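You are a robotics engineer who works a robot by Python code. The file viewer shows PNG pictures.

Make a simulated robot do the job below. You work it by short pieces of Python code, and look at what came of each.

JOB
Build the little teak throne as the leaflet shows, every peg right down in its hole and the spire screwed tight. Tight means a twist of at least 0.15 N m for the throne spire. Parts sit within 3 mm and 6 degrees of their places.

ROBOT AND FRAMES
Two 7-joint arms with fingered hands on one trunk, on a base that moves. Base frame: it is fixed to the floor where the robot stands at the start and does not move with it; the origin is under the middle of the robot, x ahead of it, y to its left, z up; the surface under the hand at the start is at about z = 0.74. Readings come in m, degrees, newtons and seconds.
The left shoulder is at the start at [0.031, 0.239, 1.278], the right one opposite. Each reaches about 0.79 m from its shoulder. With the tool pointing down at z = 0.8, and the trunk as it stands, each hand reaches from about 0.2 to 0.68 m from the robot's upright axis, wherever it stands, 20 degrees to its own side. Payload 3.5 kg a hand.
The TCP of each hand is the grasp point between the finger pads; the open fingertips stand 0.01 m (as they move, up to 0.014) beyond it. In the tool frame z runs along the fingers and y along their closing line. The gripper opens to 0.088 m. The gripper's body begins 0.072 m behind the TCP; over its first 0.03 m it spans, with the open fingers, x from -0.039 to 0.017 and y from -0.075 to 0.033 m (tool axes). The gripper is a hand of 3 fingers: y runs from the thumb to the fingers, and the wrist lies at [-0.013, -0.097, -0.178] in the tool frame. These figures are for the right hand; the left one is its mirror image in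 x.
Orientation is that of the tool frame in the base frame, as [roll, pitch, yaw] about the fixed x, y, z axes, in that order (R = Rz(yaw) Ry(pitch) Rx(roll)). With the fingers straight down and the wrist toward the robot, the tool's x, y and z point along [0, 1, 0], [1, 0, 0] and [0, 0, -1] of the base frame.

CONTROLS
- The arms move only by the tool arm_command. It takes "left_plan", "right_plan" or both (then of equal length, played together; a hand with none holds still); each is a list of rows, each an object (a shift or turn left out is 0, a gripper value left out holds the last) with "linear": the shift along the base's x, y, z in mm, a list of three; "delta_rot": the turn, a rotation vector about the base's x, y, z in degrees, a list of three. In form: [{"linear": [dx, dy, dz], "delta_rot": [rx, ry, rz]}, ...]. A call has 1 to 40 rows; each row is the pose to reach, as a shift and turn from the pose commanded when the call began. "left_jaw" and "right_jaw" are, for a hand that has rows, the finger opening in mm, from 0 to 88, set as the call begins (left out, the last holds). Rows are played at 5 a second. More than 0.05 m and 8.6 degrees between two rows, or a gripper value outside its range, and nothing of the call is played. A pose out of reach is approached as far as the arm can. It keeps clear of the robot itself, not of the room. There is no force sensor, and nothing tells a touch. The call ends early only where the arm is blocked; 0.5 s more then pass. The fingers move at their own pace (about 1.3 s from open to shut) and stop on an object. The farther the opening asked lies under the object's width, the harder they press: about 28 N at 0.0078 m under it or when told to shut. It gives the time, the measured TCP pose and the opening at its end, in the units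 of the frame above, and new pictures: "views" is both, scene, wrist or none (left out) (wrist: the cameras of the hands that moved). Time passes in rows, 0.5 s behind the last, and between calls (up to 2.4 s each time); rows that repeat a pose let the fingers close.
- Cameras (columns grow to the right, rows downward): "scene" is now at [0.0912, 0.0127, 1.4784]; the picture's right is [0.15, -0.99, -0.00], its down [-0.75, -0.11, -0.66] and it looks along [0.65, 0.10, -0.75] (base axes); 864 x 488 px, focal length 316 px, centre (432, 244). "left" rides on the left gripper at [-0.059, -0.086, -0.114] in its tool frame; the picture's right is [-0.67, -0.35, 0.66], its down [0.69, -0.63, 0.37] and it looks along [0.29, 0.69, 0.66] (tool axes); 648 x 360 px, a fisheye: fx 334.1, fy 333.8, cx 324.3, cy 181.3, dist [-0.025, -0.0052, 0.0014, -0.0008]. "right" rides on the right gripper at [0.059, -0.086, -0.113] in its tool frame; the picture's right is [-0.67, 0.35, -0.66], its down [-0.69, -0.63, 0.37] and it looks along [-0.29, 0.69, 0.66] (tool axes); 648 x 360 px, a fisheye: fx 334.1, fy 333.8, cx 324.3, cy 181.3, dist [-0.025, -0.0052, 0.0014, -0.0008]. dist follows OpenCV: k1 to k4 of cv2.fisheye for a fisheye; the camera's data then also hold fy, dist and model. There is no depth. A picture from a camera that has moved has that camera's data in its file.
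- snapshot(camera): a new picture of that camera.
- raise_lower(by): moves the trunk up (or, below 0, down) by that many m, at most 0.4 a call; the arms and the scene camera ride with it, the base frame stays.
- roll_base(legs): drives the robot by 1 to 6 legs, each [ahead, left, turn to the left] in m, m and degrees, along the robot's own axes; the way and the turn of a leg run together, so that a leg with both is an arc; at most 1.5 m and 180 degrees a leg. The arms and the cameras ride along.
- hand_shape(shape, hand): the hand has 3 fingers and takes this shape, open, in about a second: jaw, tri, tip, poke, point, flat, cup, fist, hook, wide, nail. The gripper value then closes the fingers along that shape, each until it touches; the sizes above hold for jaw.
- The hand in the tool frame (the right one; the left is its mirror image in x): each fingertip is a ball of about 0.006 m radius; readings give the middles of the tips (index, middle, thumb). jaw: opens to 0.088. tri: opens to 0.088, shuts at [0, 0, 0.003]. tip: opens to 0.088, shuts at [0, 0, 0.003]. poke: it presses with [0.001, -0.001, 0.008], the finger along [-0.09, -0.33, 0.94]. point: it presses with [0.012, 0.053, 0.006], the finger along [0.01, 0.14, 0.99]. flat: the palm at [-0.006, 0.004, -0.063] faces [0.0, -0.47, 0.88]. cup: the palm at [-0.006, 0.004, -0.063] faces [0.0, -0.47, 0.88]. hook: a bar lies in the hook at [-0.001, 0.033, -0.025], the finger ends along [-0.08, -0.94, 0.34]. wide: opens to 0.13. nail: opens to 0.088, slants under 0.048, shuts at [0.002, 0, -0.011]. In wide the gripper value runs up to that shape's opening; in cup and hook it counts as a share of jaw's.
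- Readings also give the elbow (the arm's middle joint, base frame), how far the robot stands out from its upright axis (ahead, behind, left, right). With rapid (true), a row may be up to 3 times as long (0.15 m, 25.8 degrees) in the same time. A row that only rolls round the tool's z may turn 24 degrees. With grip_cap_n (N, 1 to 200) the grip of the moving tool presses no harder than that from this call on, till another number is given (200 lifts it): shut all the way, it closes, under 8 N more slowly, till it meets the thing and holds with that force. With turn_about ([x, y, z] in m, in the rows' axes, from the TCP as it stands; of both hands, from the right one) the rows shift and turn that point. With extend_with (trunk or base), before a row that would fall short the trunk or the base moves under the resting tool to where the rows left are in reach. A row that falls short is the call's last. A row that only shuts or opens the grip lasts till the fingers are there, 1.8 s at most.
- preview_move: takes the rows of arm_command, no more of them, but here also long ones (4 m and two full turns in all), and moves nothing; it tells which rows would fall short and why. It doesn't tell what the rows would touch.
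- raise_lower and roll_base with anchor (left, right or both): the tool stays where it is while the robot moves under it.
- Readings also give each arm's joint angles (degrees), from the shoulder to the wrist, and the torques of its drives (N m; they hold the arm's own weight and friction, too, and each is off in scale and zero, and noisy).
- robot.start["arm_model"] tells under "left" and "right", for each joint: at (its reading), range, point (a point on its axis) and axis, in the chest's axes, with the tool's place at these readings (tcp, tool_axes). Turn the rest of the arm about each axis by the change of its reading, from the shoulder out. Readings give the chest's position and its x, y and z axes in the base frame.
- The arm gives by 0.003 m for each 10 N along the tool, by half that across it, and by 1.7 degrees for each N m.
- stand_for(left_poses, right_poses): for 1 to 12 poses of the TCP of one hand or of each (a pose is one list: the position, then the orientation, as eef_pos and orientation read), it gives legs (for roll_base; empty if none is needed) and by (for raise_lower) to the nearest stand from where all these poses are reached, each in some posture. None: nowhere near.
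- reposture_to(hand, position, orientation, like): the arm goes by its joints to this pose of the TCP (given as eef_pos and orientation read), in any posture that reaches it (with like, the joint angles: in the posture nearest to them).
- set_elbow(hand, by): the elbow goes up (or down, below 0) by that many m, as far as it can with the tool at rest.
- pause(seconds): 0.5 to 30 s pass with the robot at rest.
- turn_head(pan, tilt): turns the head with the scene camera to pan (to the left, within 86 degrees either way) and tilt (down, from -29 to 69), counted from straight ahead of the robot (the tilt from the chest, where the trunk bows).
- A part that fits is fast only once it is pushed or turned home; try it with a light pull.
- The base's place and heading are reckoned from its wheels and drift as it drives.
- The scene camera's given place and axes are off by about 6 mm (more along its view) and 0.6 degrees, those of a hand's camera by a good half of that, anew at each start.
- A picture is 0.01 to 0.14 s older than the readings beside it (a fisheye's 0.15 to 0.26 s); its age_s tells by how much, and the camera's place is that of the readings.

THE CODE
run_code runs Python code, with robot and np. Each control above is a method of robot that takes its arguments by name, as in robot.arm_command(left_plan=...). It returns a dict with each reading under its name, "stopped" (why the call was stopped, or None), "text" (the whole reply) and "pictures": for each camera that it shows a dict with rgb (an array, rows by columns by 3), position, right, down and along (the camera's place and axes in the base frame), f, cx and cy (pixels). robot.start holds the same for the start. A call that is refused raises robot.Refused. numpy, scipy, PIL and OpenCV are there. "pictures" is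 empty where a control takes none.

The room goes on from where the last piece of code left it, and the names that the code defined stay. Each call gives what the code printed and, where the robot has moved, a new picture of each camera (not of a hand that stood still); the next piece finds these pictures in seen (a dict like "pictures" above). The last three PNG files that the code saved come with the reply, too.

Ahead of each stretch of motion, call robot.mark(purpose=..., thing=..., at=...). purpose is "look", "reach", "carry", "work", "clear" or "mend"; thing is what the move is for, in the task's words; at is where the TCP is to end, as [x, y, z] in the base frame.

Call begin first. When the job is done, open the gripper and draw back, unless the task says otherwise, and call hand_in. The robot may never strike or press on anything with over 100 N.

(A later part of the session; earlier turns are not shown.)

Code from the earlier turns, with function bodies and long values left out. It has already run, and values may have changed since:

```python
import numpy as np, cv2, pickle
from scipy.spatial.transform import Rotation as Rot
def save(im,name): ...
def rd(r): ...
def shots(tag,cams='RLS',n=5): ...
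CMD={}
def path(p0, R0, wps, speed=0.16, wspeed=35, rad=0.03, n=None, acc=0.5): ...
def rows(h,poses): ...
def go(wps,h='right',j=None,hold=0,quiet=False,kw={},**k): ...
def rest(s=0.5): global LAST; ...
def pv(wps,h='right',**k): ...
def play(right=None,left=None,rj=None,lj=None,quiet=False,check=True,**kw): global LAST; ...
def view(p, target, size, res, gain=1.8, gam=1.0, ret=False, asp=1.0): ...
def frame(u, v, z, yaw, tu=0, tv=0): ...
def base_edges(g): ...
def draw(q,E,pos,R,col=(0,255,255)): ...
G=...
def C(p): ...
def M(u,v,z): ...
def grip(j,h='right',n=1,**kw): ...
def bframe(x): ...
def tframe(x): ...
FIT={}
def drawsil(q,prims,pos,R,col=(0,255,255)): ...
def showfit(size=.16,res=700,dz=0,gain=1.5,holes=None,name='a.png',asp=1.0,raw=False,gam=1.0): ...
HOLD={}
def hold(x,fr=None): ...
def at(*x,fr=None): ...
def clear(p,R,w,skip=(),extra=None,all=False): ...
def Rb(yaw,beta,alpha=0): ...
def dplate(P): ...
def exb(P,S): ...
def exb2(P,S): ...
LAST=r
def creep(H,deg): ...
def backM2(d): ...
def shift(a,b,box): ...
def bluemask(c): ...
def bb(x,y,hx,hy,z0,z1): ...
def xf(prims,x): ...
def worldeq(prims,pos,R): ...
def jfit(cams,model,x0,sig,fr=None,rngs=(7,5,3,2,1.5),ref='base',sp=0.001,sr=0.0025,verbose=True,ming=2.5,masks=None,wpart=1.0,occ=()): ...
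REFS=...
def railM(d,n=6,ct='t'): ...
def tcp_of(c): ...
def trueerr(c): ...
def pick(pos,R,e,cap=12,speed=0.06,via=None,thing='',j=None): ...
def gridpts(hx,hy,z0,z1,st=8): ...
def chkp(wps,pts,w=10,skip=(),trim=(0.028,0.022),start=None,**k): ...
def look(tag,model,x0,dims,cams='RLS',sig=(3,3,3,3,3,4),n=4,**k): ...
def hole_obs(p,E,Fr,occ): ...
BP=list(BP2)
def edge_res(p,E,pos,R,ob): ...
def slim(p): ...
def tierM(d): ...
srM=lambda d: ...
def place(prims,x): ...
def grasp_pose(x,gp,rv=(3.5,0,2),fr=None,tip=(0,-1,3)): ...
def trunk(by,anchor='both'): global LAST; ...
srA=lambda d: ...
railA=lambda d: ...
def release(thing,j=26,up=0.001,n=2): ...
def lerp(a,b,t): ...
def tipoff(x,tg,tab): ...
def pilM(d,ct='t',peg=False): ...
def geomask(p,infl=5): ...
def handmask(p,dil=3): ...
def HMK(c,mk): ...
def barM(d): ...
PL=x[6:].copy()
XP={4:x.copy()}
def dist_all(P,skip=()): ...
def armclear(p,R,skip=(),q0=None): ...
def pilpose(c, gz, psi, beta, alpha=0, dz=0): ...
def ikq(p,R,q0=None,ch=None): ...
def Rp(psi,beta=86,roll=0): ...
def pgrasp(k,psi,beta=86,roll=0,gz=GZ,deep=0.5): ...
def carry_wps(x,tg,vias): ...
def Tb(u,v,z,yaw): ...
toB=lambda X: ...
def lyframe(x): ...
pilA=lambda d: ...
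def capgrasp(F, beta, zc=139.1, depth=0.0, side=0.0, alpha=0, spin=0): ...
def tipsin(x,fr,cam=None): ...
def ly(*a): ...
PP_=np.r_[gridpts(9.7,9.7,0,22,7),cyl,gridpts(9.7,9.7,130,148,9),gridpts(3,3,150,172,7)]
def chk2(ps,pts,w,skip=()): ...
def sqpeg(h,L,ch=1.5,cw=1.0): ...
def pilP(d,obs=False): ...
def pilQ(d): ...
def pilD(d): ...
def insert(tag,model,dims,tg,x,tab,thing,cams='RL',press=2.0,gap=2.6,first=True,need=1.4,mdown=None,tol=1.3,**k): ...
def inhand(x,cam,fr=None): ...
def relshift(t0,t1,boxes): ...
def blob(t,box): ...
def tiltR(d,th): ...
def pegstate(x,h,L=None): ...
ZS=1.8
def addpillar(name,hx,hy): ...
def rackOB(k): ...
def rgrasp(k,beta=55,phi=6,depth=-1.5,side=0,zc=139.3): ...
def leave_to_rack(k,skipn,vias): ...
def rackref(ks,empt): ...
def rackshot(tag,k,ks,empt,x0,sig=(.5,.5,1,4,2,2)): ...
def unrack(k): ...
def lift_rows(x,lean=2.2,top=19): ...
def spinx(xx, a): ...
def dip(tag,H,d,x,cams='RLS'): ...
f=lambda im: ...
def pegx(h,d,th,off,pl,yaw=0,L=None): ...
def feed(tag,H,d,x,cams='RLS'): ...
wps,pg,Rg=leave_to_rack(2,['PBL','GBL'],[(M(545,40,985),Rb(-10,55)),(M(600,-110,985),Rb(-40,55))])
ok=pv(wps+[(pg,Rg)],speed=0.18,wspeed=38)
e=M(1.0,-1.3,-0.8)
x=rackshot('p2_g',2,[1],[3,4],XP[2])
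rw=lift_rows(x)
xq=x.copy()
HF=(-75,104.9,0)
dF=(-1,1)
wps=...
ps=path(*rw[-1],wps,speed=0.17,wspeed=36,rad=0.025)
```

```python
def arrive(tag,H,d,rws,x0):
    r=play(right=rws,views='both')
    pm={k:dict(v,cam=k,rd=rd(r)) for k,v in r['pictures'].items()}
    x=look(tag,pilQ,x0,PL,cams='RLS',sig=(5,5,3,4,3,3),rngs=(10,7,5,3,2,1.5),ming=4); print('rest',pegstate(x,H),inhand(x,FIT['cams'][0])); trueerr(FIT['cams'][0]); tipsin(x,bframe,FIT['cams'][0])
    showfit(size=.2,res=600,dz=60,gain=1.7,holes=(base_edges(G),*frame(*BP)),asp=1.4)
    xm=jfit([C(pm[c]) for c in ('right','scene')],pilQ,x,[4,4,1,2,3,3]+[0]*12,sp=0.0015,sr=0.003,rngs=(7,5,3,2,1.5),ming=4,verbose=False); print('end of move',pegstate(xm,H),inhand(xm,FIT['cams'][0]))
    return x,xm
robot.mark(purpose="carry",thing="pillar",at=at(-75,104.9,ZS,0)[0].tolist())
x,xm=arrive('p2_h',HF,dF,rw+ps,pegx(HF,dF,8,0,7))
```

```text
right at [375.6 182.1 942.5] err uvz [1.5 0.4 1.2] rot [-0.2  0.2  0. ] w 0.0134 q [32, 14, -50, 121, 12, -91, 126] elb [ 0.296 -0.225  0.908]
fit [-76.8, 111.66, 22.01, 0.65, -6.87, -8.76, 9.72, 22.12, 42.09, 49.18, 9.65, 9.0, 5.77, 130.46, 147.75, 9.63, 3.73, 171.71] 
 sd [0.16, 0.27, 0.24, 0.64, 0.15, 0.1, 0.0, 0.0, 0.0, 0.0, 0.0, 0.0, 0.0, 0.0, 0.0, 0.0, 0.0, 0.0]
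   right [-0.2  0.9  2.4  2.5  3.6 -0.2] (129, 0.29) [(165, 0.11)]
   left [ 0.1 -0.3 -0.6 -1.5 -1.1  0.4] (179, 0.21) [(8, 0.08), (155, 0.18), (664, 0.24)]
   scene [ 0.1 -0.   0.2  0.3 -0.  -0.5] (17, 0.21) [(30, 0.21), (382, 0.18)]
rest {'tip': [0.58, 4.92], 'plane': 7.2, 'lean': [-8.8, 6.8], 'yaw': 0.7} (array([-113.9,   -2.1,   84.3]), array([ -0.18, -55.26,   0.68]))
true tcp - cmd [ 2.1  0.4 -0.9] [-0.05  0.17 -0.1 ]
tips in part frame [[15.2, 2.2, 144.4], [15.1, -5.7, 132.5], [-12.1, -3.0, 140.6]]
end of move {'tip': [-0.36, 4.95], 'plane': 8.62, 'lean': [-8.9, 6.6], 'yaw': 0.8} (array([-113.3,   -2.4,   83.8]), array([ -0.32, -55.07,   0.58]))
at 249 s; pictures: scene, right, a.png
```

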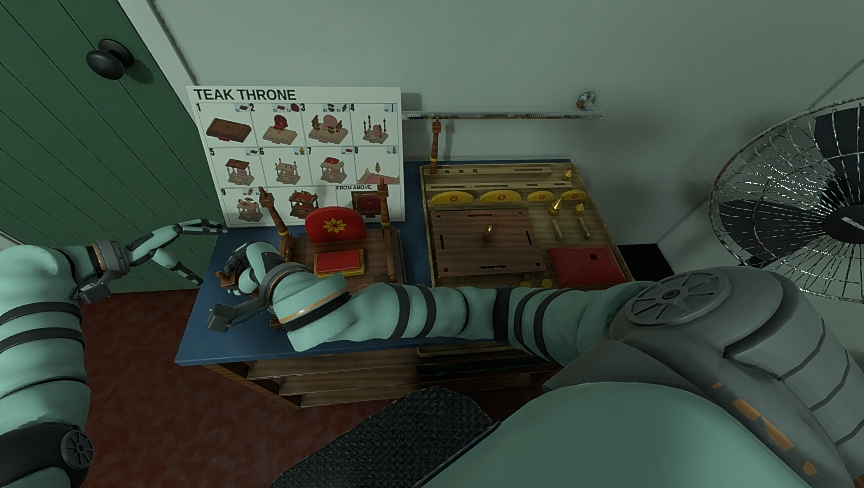

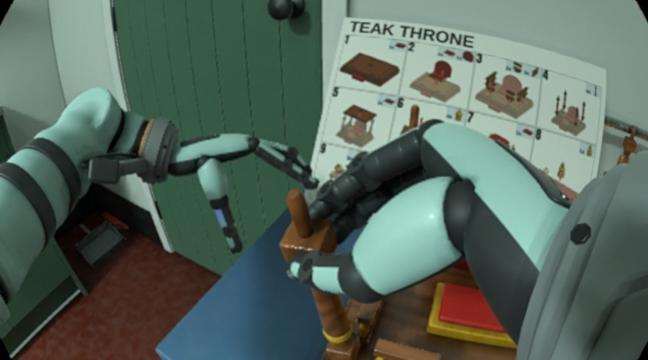

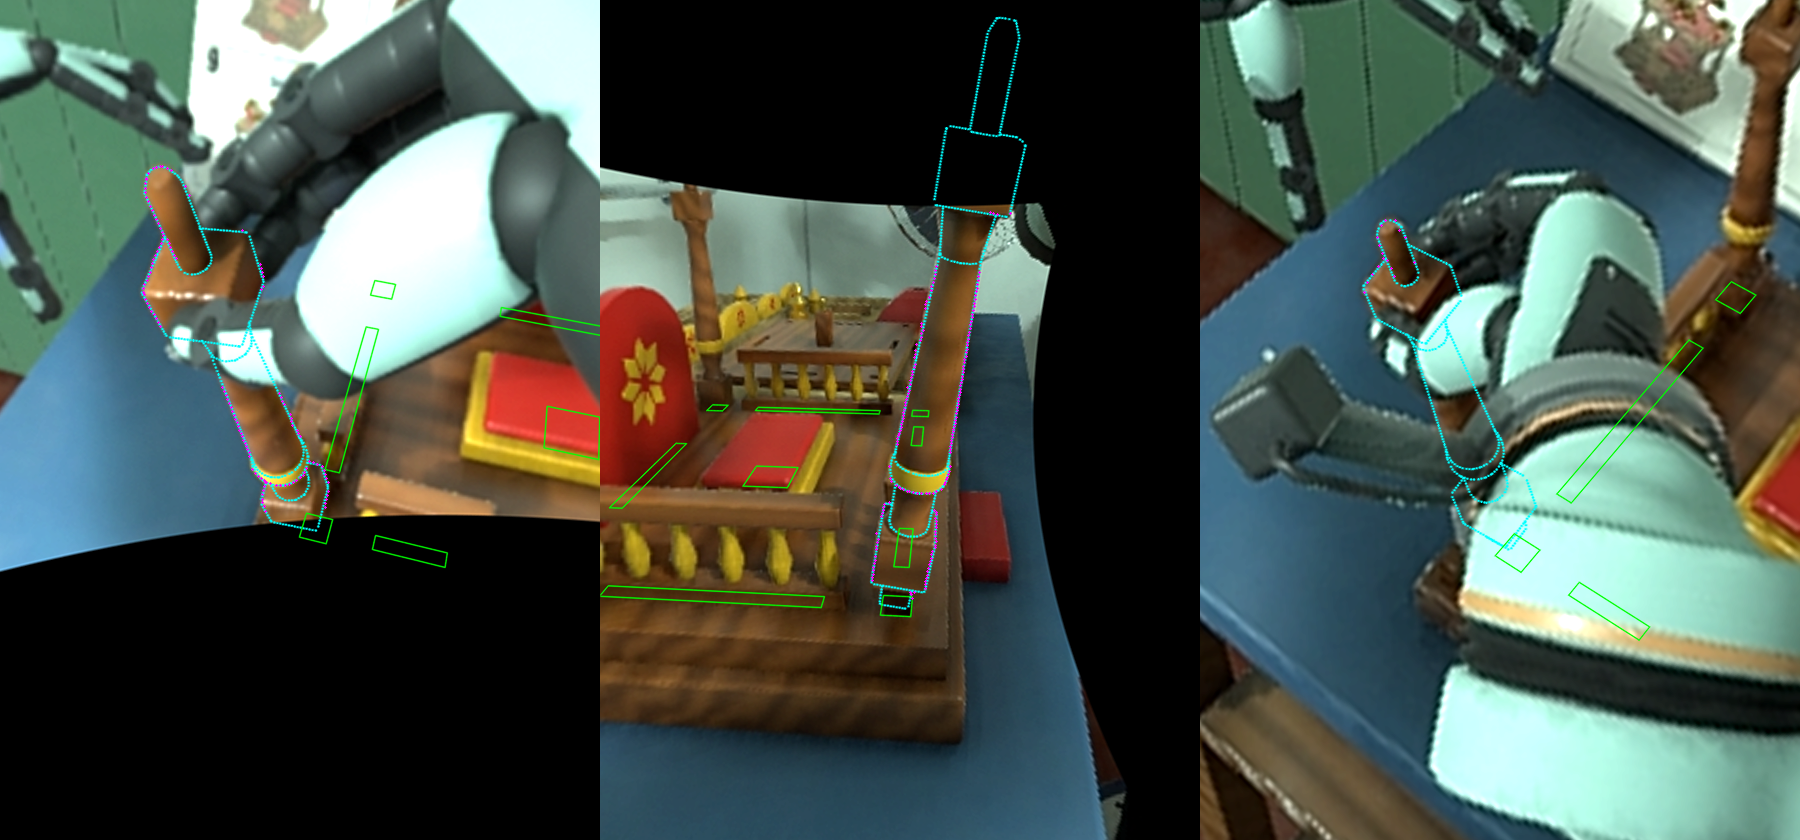

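```python
def dip(tag,H,d,x,o0,o1):
    hold(x); pl=pegstate(x,H)['plane']; o0=np.array(o0,float); o1=np.array(o1,float)
    a=pegx(H,d,8,o0,pl*0.7)
    seq=[(8,o0,min(2.6,pl*.45)),(8,o0,1.2),(8,o0,0.2),(8,o0+0.12*(o1-o0),-0.4),(8,o0+0.45*(o1-o0),-0.3),(8,o0+0.8*(o1-o0),0.0),(8,o1,0.15)]
    play(right=[at(*lerp(x[:6],a,0.5)),at(*a)]+[at(*pegx(H,d,*s)) for s in seq])
    x=look(tag,pilQ,pegx(H,d,8.8,1,0.5),PL,cams='RLS',rngs=(6,4,3,2,1.5),ming=4,verbose=False); print(x[:6].round(2),pegstate(x,H),inhand(x,FIT['cams'][0])); trueerr(FIT['cams'][0]); print(LAST['right_joint torques']); return x
print(LAST['right_joint torques'])
x=dip('p2_t',HF,dF,x,(-2,-2.8),(6.5,4))
showfit(size=.07,res=600,dz=0,gain=2,holes=(base_edges(G),*frame(*BP)),asp=1.0,raw=True)
```

```text
[7.37, -1.84, 2.77, 4.3, -0.34, 0.19, 0.11]
part in tool [-114.7   -0.6   85.2] [ -0.  -55.3   0.8]
right at [369.6 184.1 935.9] err uvz [0.5 0.3 2.7] rot [-0.2  0.1 -0. ] w 0.0138 q [31, 12, -50, 120, 12, -92, 126] elb [ 0.286 -0.22   0.904]
[-83.31 102.29  16.7   -1.87 -10.95  -8.65] {'tip': [-6.1, -5.65], 'plane': 1.31, 'lean': [-8.1, 11.2], 'yaw': -1.9} (array([-117.9,   -3. ,   77. ]), array([ -1.36, -58.28,   2.71]))
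true tcp - cmd [ 3.1  0.2 -0.2] [-0.23 -0.03 -0.33]
[6.49, -0.9, 2.58, 3.64, -0.1, 0.06, 0.06]
at 251 s; pictures: scene, right, a.png
```

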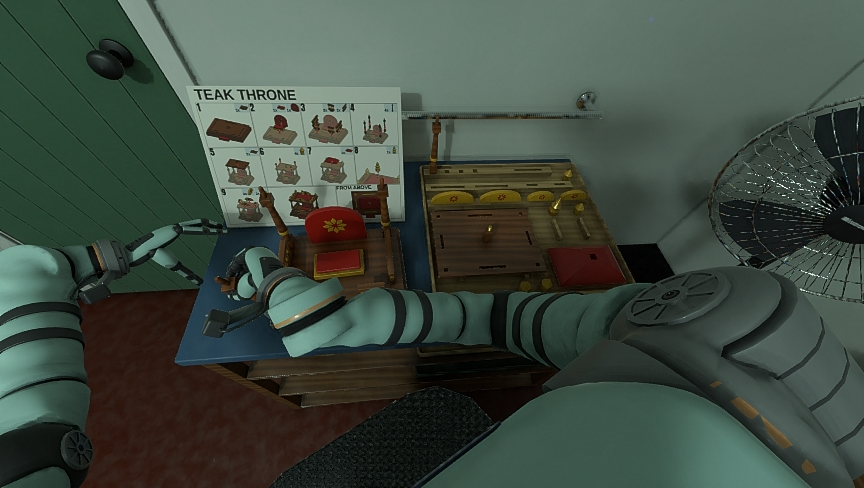

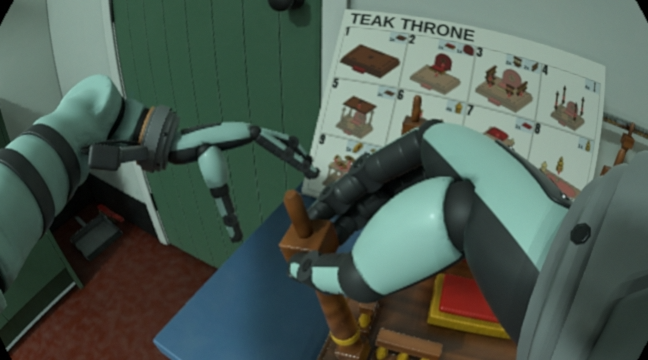

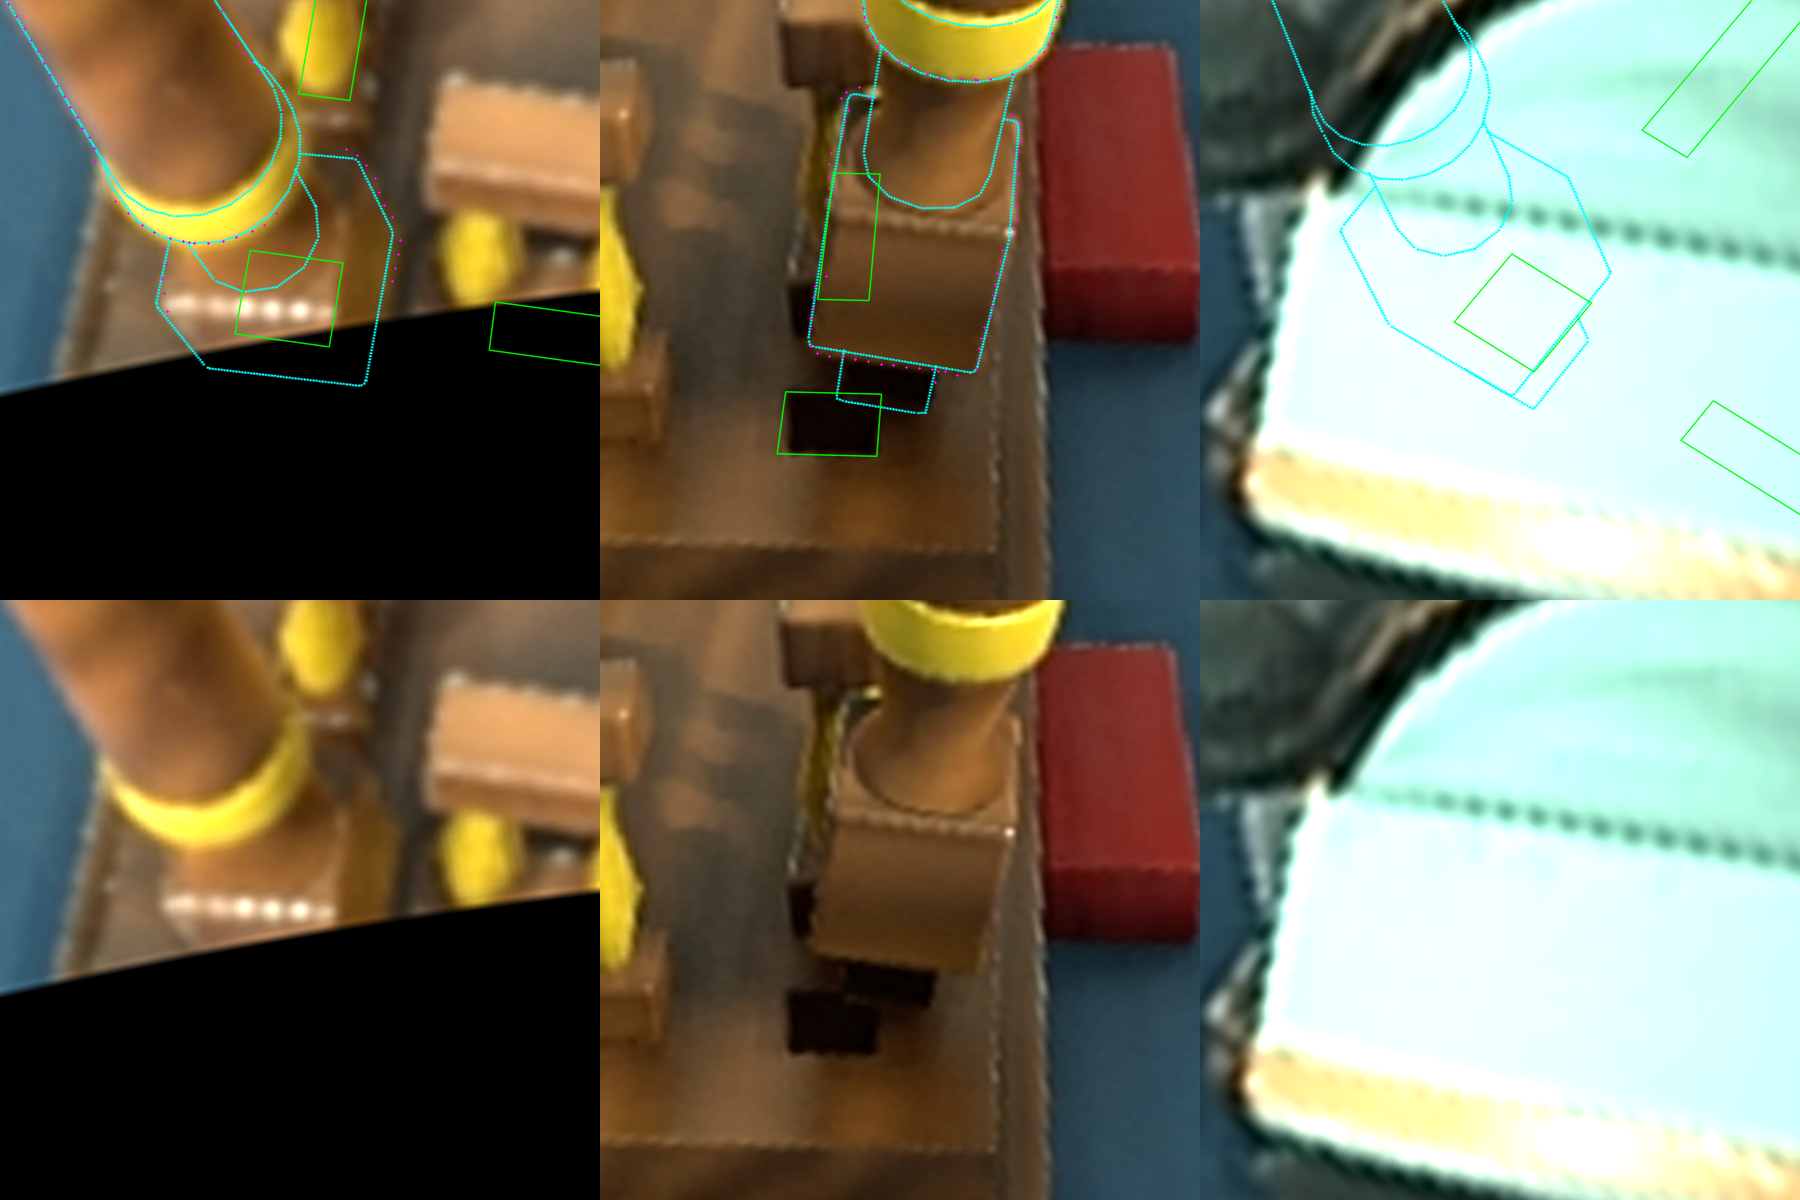

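```python
robot.mark(purpose="mend",thing="pillar",at=at(-75,104.9,ZS,0)[0].tolist())
rws=[at(*pegx(HF,dF,*s)) for s in [(8.3,(6,2),2.6),(9.5,(3,0.5),4.0),(11,(-1.5,-1),4.2),(12,(-4,-2),3.6),(12,(-4,-2),2.8)]]
chk2(rws[-1:]+[at(*pegx(HF,dF,12,(-5,-4),0.5))],PP_,17,skip=['base'])
play(right=rws)
x=look('p2_h2',pilQ,pegx(HF,dF,12,(-4,-3),3.3),PL,cams='RL',rngs=(8,6,4,3,2,1.5),ming=4,verbose=False); print(x[:6].round(2),pegstate(x,HF),inhand(x,FIT['cams'][0])); trueerr(FIT['cams'][0]); print(LAST['right_joint torques'])
showfit(size=.06,res=800,dz=-4,gain=3,gam=0.8,holes=(base_edges(G),*frame(*BP)),asp=0.8,raw=True)
```

```text
[368.6 188.5 935.1] [('railL', 104.5)] [('railFL', 7.6), ('railL', 9.8)]
[369.7 186.6 933.5] [('railL', 102.4)] [('railFL', 5.6), ('railL', 8.8)]
right at [369.2 187.8 936.4] err uvz [ 0.7 -0.7  1.3] rot [-0.5  0.3 -0.2] w 0.0138 q [33, 10, -52, 119, 11, -97, 125] elb [ 0.29  -0.208  0.911]
[-77.96 103.05  19.21  -0.49 -13.09 -10.92] {'tip': [-0.11, -5.41], 'plane': 3.02, 'lean': [-10.5, 13.2], 'yaw': -0.5} (array([-115.2,   -5.4,   82.2]), array([  0.17, -55.99,   2.43]))
true tcp - cmd [ 2.4  1.  -0.7] [-0.53  0.36 -0.4 ]
[7.88, -1.59, 2.98, 4.26, -0.41, 0.17, 0.11]
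at 253 s; pictures: scene, right, a.png
```

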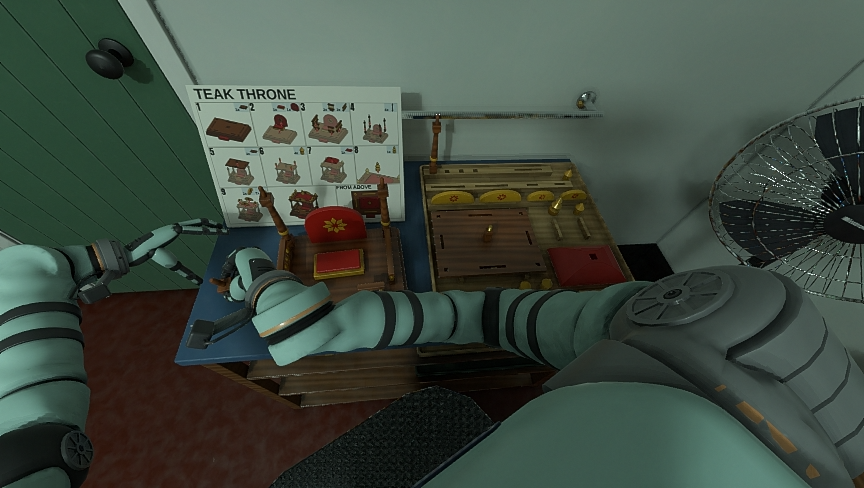

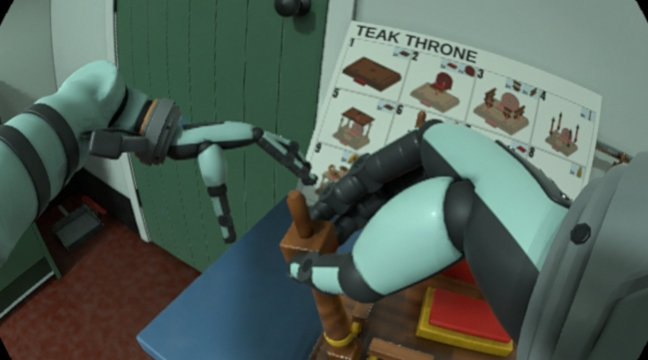

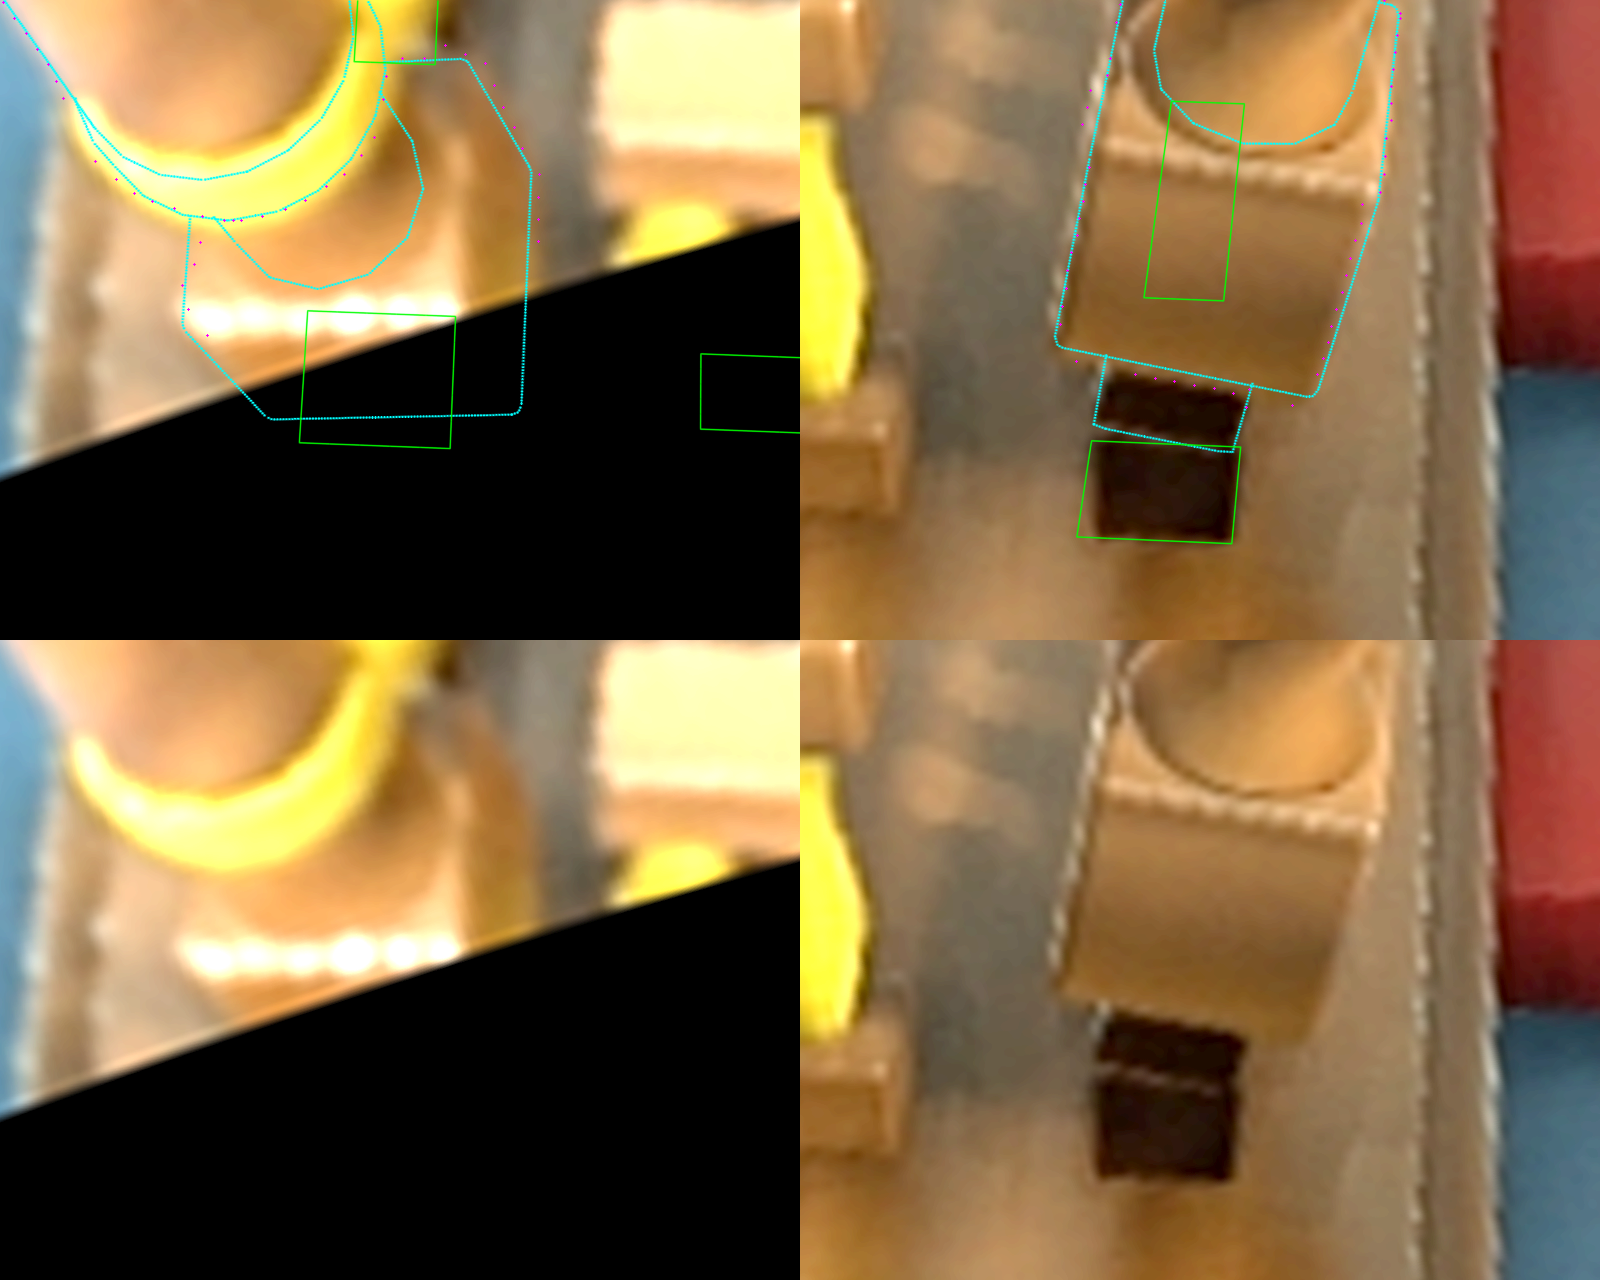

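```python
def slide(tag,H,d,x,th=12,o0=(-5,-4.5),o1=(3,4),pl=0.6,cams='RL'):
    hold(x); p0=pegstate(x,H)['plane']; o0=np.array(o0,float); o1=np.array(o1,float); f=lambda a,b: o0+np.array([a,b])*(o1-o0)
    a=pegx(H,d,th,o0,pl+0.6*(p0-pl))
    seq=[(th,o0,pl+0.2*(p0-pl)),(th,f(0,0.15),pl),(th,f(0.15,0.5),pl),(th,f(0.45,0.8),pl),(th,f(0.75,1),pl),(th,o1,pl)]
    play(right=[at(*lerp(x[:6],a,0.5)),at(*a)]+[at(*pegx(H,d,*s)) for s in seq])
    x=look(tag,pilQ,pegx(H,d,th+0.8,0.7,pl+.3),PL,cams=cams,rngs=(8,6,4,3,2,1.5),ming=4,verbose=False); print(x[:6].round(2),pegstate(x,H),inhand(x,FIT['cams'][0])); trueerr(FIT['cams'][0]); print(LAST['right_joint torques']); return x
x=slide('p2_t2',HF,dF,x)
showfit(size=.06,res=800,dz=-4,gain=3,gam=0.8,holes=(base_edges(G),*frame(*BP)),asp=0.8,raw=True)
```

```text
part in tool [-116.2   -4.3   82.4] [  0.5 -56.6   2.8]
right at [363.8 193.7 931. ] err uvz [ 2.  -0.5  1.1] rot [-0.5  0.2  0.1] w 0.0139 q [33, 12, -54, 118, 9, -93, 125] elb [ 0.293 -0.208  0.91 ]
[-73.5  108.97  15.96   3.36 -13.7  -14.68] {'tip': [5.55, 0.61], 'plane': -0.09, 'lean': [-15.1, 12.8], 'yaw': 3.4} (array([-117.5,    1.5,   79.1]), array([ -2.04, -57.39,   0.18]))
true tcp - cmd [ 2.7  0.5 -0.8] [-0.33  0.23  0.16]
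[7.5, -1.11, 2.96, 4.07, -0.26, 0.17, 0.08]
at 255 s; pictures: scene, right, a.png
```

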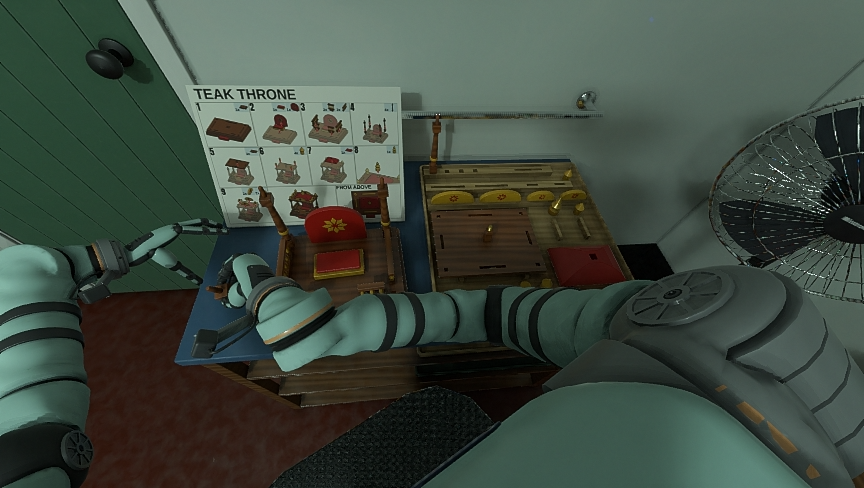

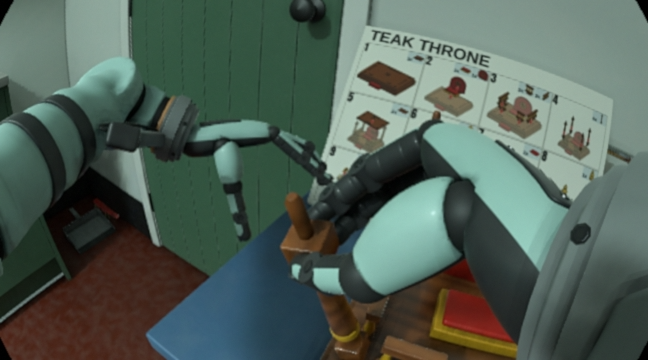

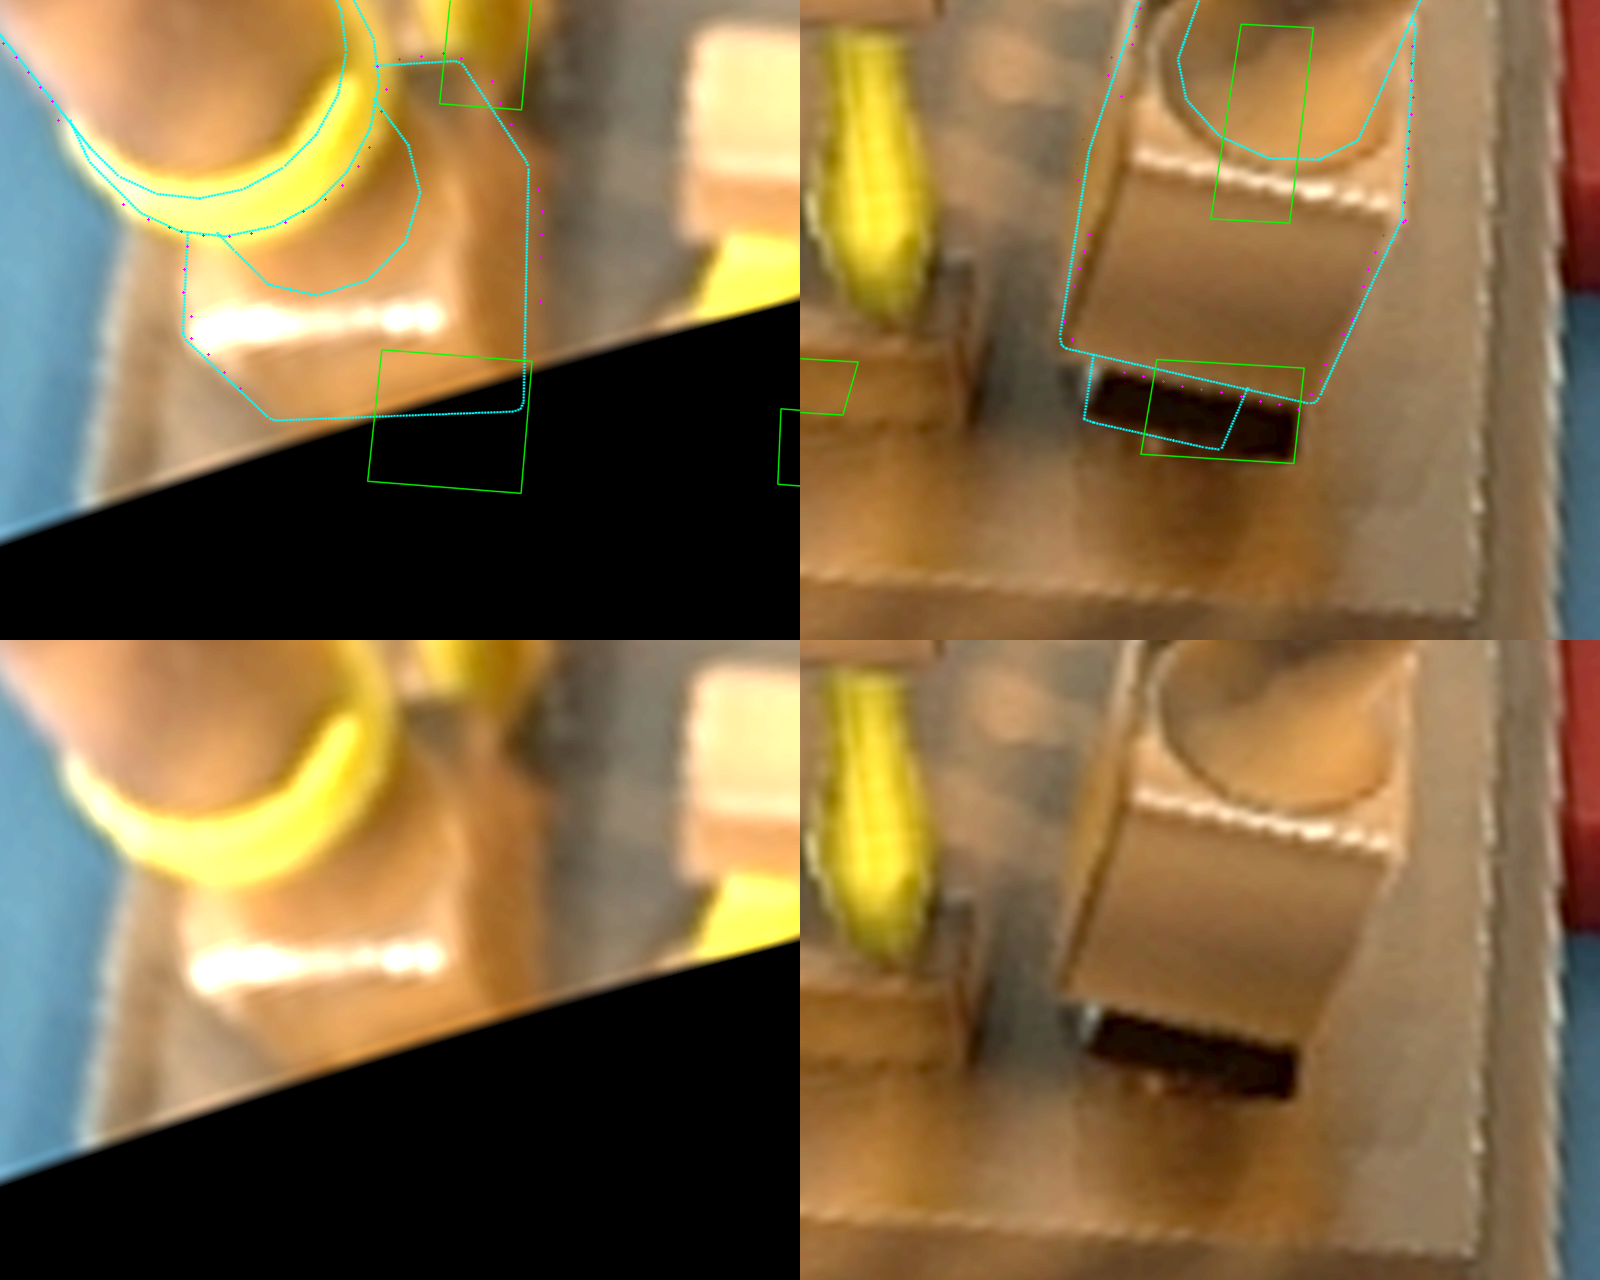

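```python
hold(x)
a=pegx(HF,dF,13,(0,0.8),0.5)
play(right=[at(*lerp(x[:6],a,0.3)),at(*lerp(x[:6],a,0.7)),at(*a),at(*pegx(HF,dF,13,(2.5,0.8),0.5))])
x=look('p2_t3',pilQ,pegx(HF,dF,13.5,0.7,0.5),PL,cams='RL',rngs=(8,6,4,3,2,1.5),ming=4,verbose=False); print(x[:6].round(2),pegstate(x,HF),inhand(x,FIT['cams'][0])); trueerr(FIT['cams'][0]); print(LAST['right_joint torques'])
showfit(size=.06,res=800,dz=-4,gain=3,gam=0.8,holes=(base_edges(G),*frame(*BP)),asp=0.8,raw=True)
```

```text
part in tool [-118.7    3.4   79.8] [ -1.7 -57.6   0. ]
right at [361.  193.2 930.4] err uvz [ 1.5 -1.2  0.7] rot [-0.   0.1  0.3] w 0.0139 q [32, 10, -53, 118, 9, -94, 126] elb [ 0.285 -0.206  0.906]
[-78.63 108.69  14.33   1.47 -13.25 -13.8 ] {'tip': [0.08, 0.31], 'plane': -0.37, 'lean': [-13.8, 12.9], 'yaw': 1.5} (array([-117.8,    3. ,   78.6]), array([ -2.67, -57.59,  -0.08]))
true tcp - cmd [ 3.   0.  -1.6] [-0.11 -0.01  0.1 ]
[7.55, -2.12, 2.82, 4.54, -0.27, 0.21, 0.15]
at 257 s; pictures: scene, a.png
```

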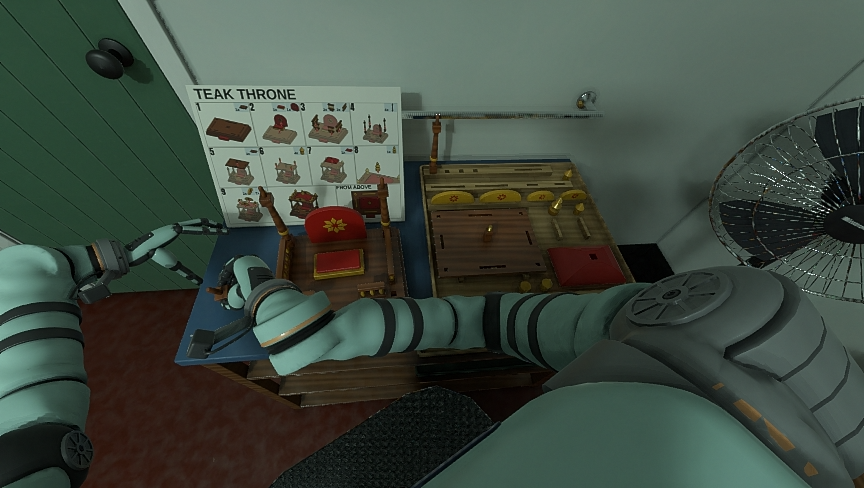

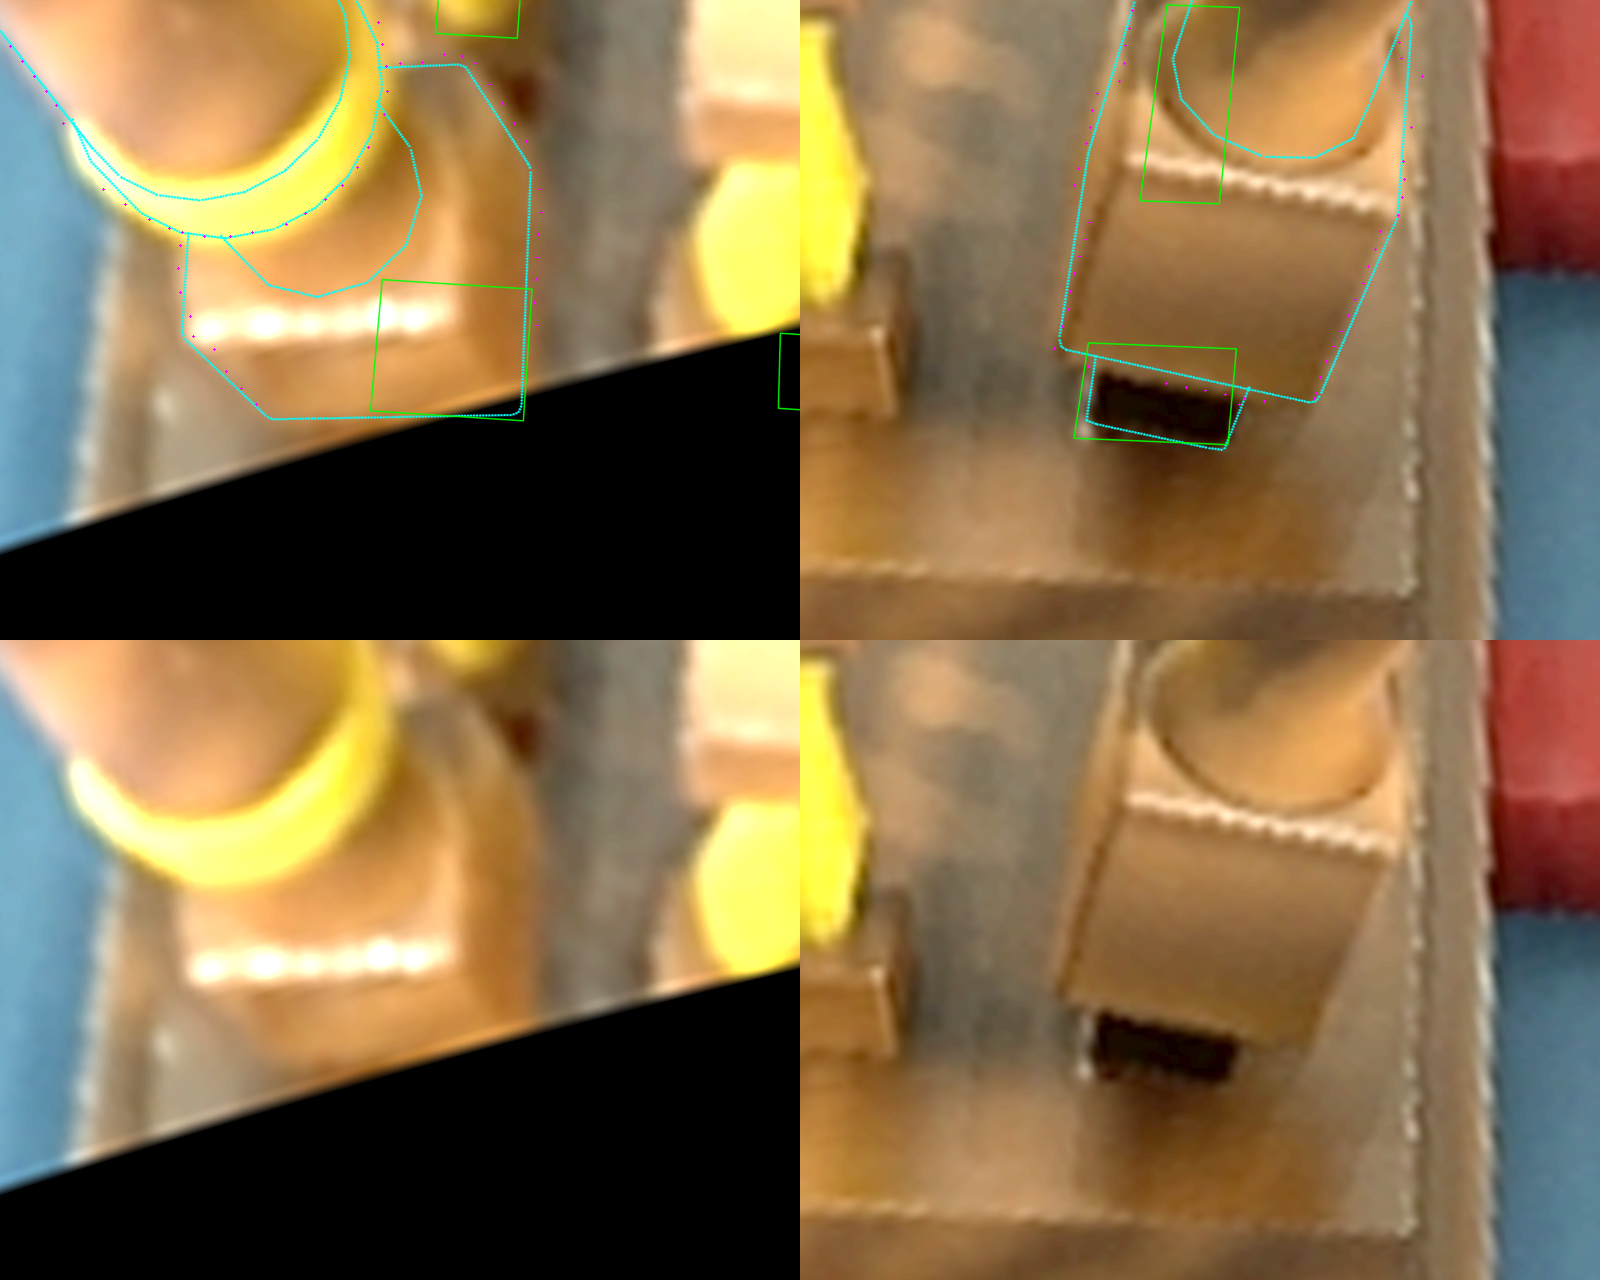

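```python
def feed(tag,H,d,x,cams='RL'):
    hold(x); s=pegstate(x,H); th=np.abs(s['lean']).mean(); p0=s['plane']
    robot.mark(purpose="work",thing="pillar",at=at(H[0],H[1],ZS,0)[0].tolist())
    seq=[(th*.97,0.5,min(p0-0.5,0)),(th*.86,0.4,-1.6),(th*.7,0.2,-2.7),(th*.5,0,-4),(th*.31,0,-5.7),(th*.15,0,-8),(th*.04,0,-11),(0,0,-13.8),(0,0,-15.1)]
    play(right=[at(*pegx(H,d,*s)) for s in seq])
    x=look(tag,pilD,[H[0],H[1],ZS],PL,cams=cams,rngs=(5,3,2,1.5),ming=4,verbose=False); print(x[:6].round(2).tolist(),inhand(x,FIT['cams'][0])); trueerr(FIT['cams'][0]); print(LAST['right_joint torques']); return x
x=feed('p2_d',HF,dF,x)
showfit(size=.07,res=700,dz=5,gain=2,holes=(base_edges(G),*frame(*BP)),asp=0.8,raw=True)
```

```text
part in tool [-119.5    5.7   79.8] [ -2.6 -57.7  -0.2]
right at [400.1 160.4 925.1] err uvz [1.  0.1 2.2] rot [-0.1 -0.1  0.3] w 0.0134 q [28, 21, -44, 121, 18, -75, 128] elb [ 0.295 -0.271  0.907]
[-75.63, 105.19, 2.22, 0.74, 0.13, 0.3] (array([-117.4,    2.7,   80. ]), array([ -1.94, -57.43,  -0.59]))
true tcp - cmd [ 2.  -0.5 -0.1] [-0.12 -0.11  0.1 ]
[6.84, -0.24, 2.73, 3.75, -0.04, 0.13, 0.1]
at 260 s; pictures: scene, right, a.png
```

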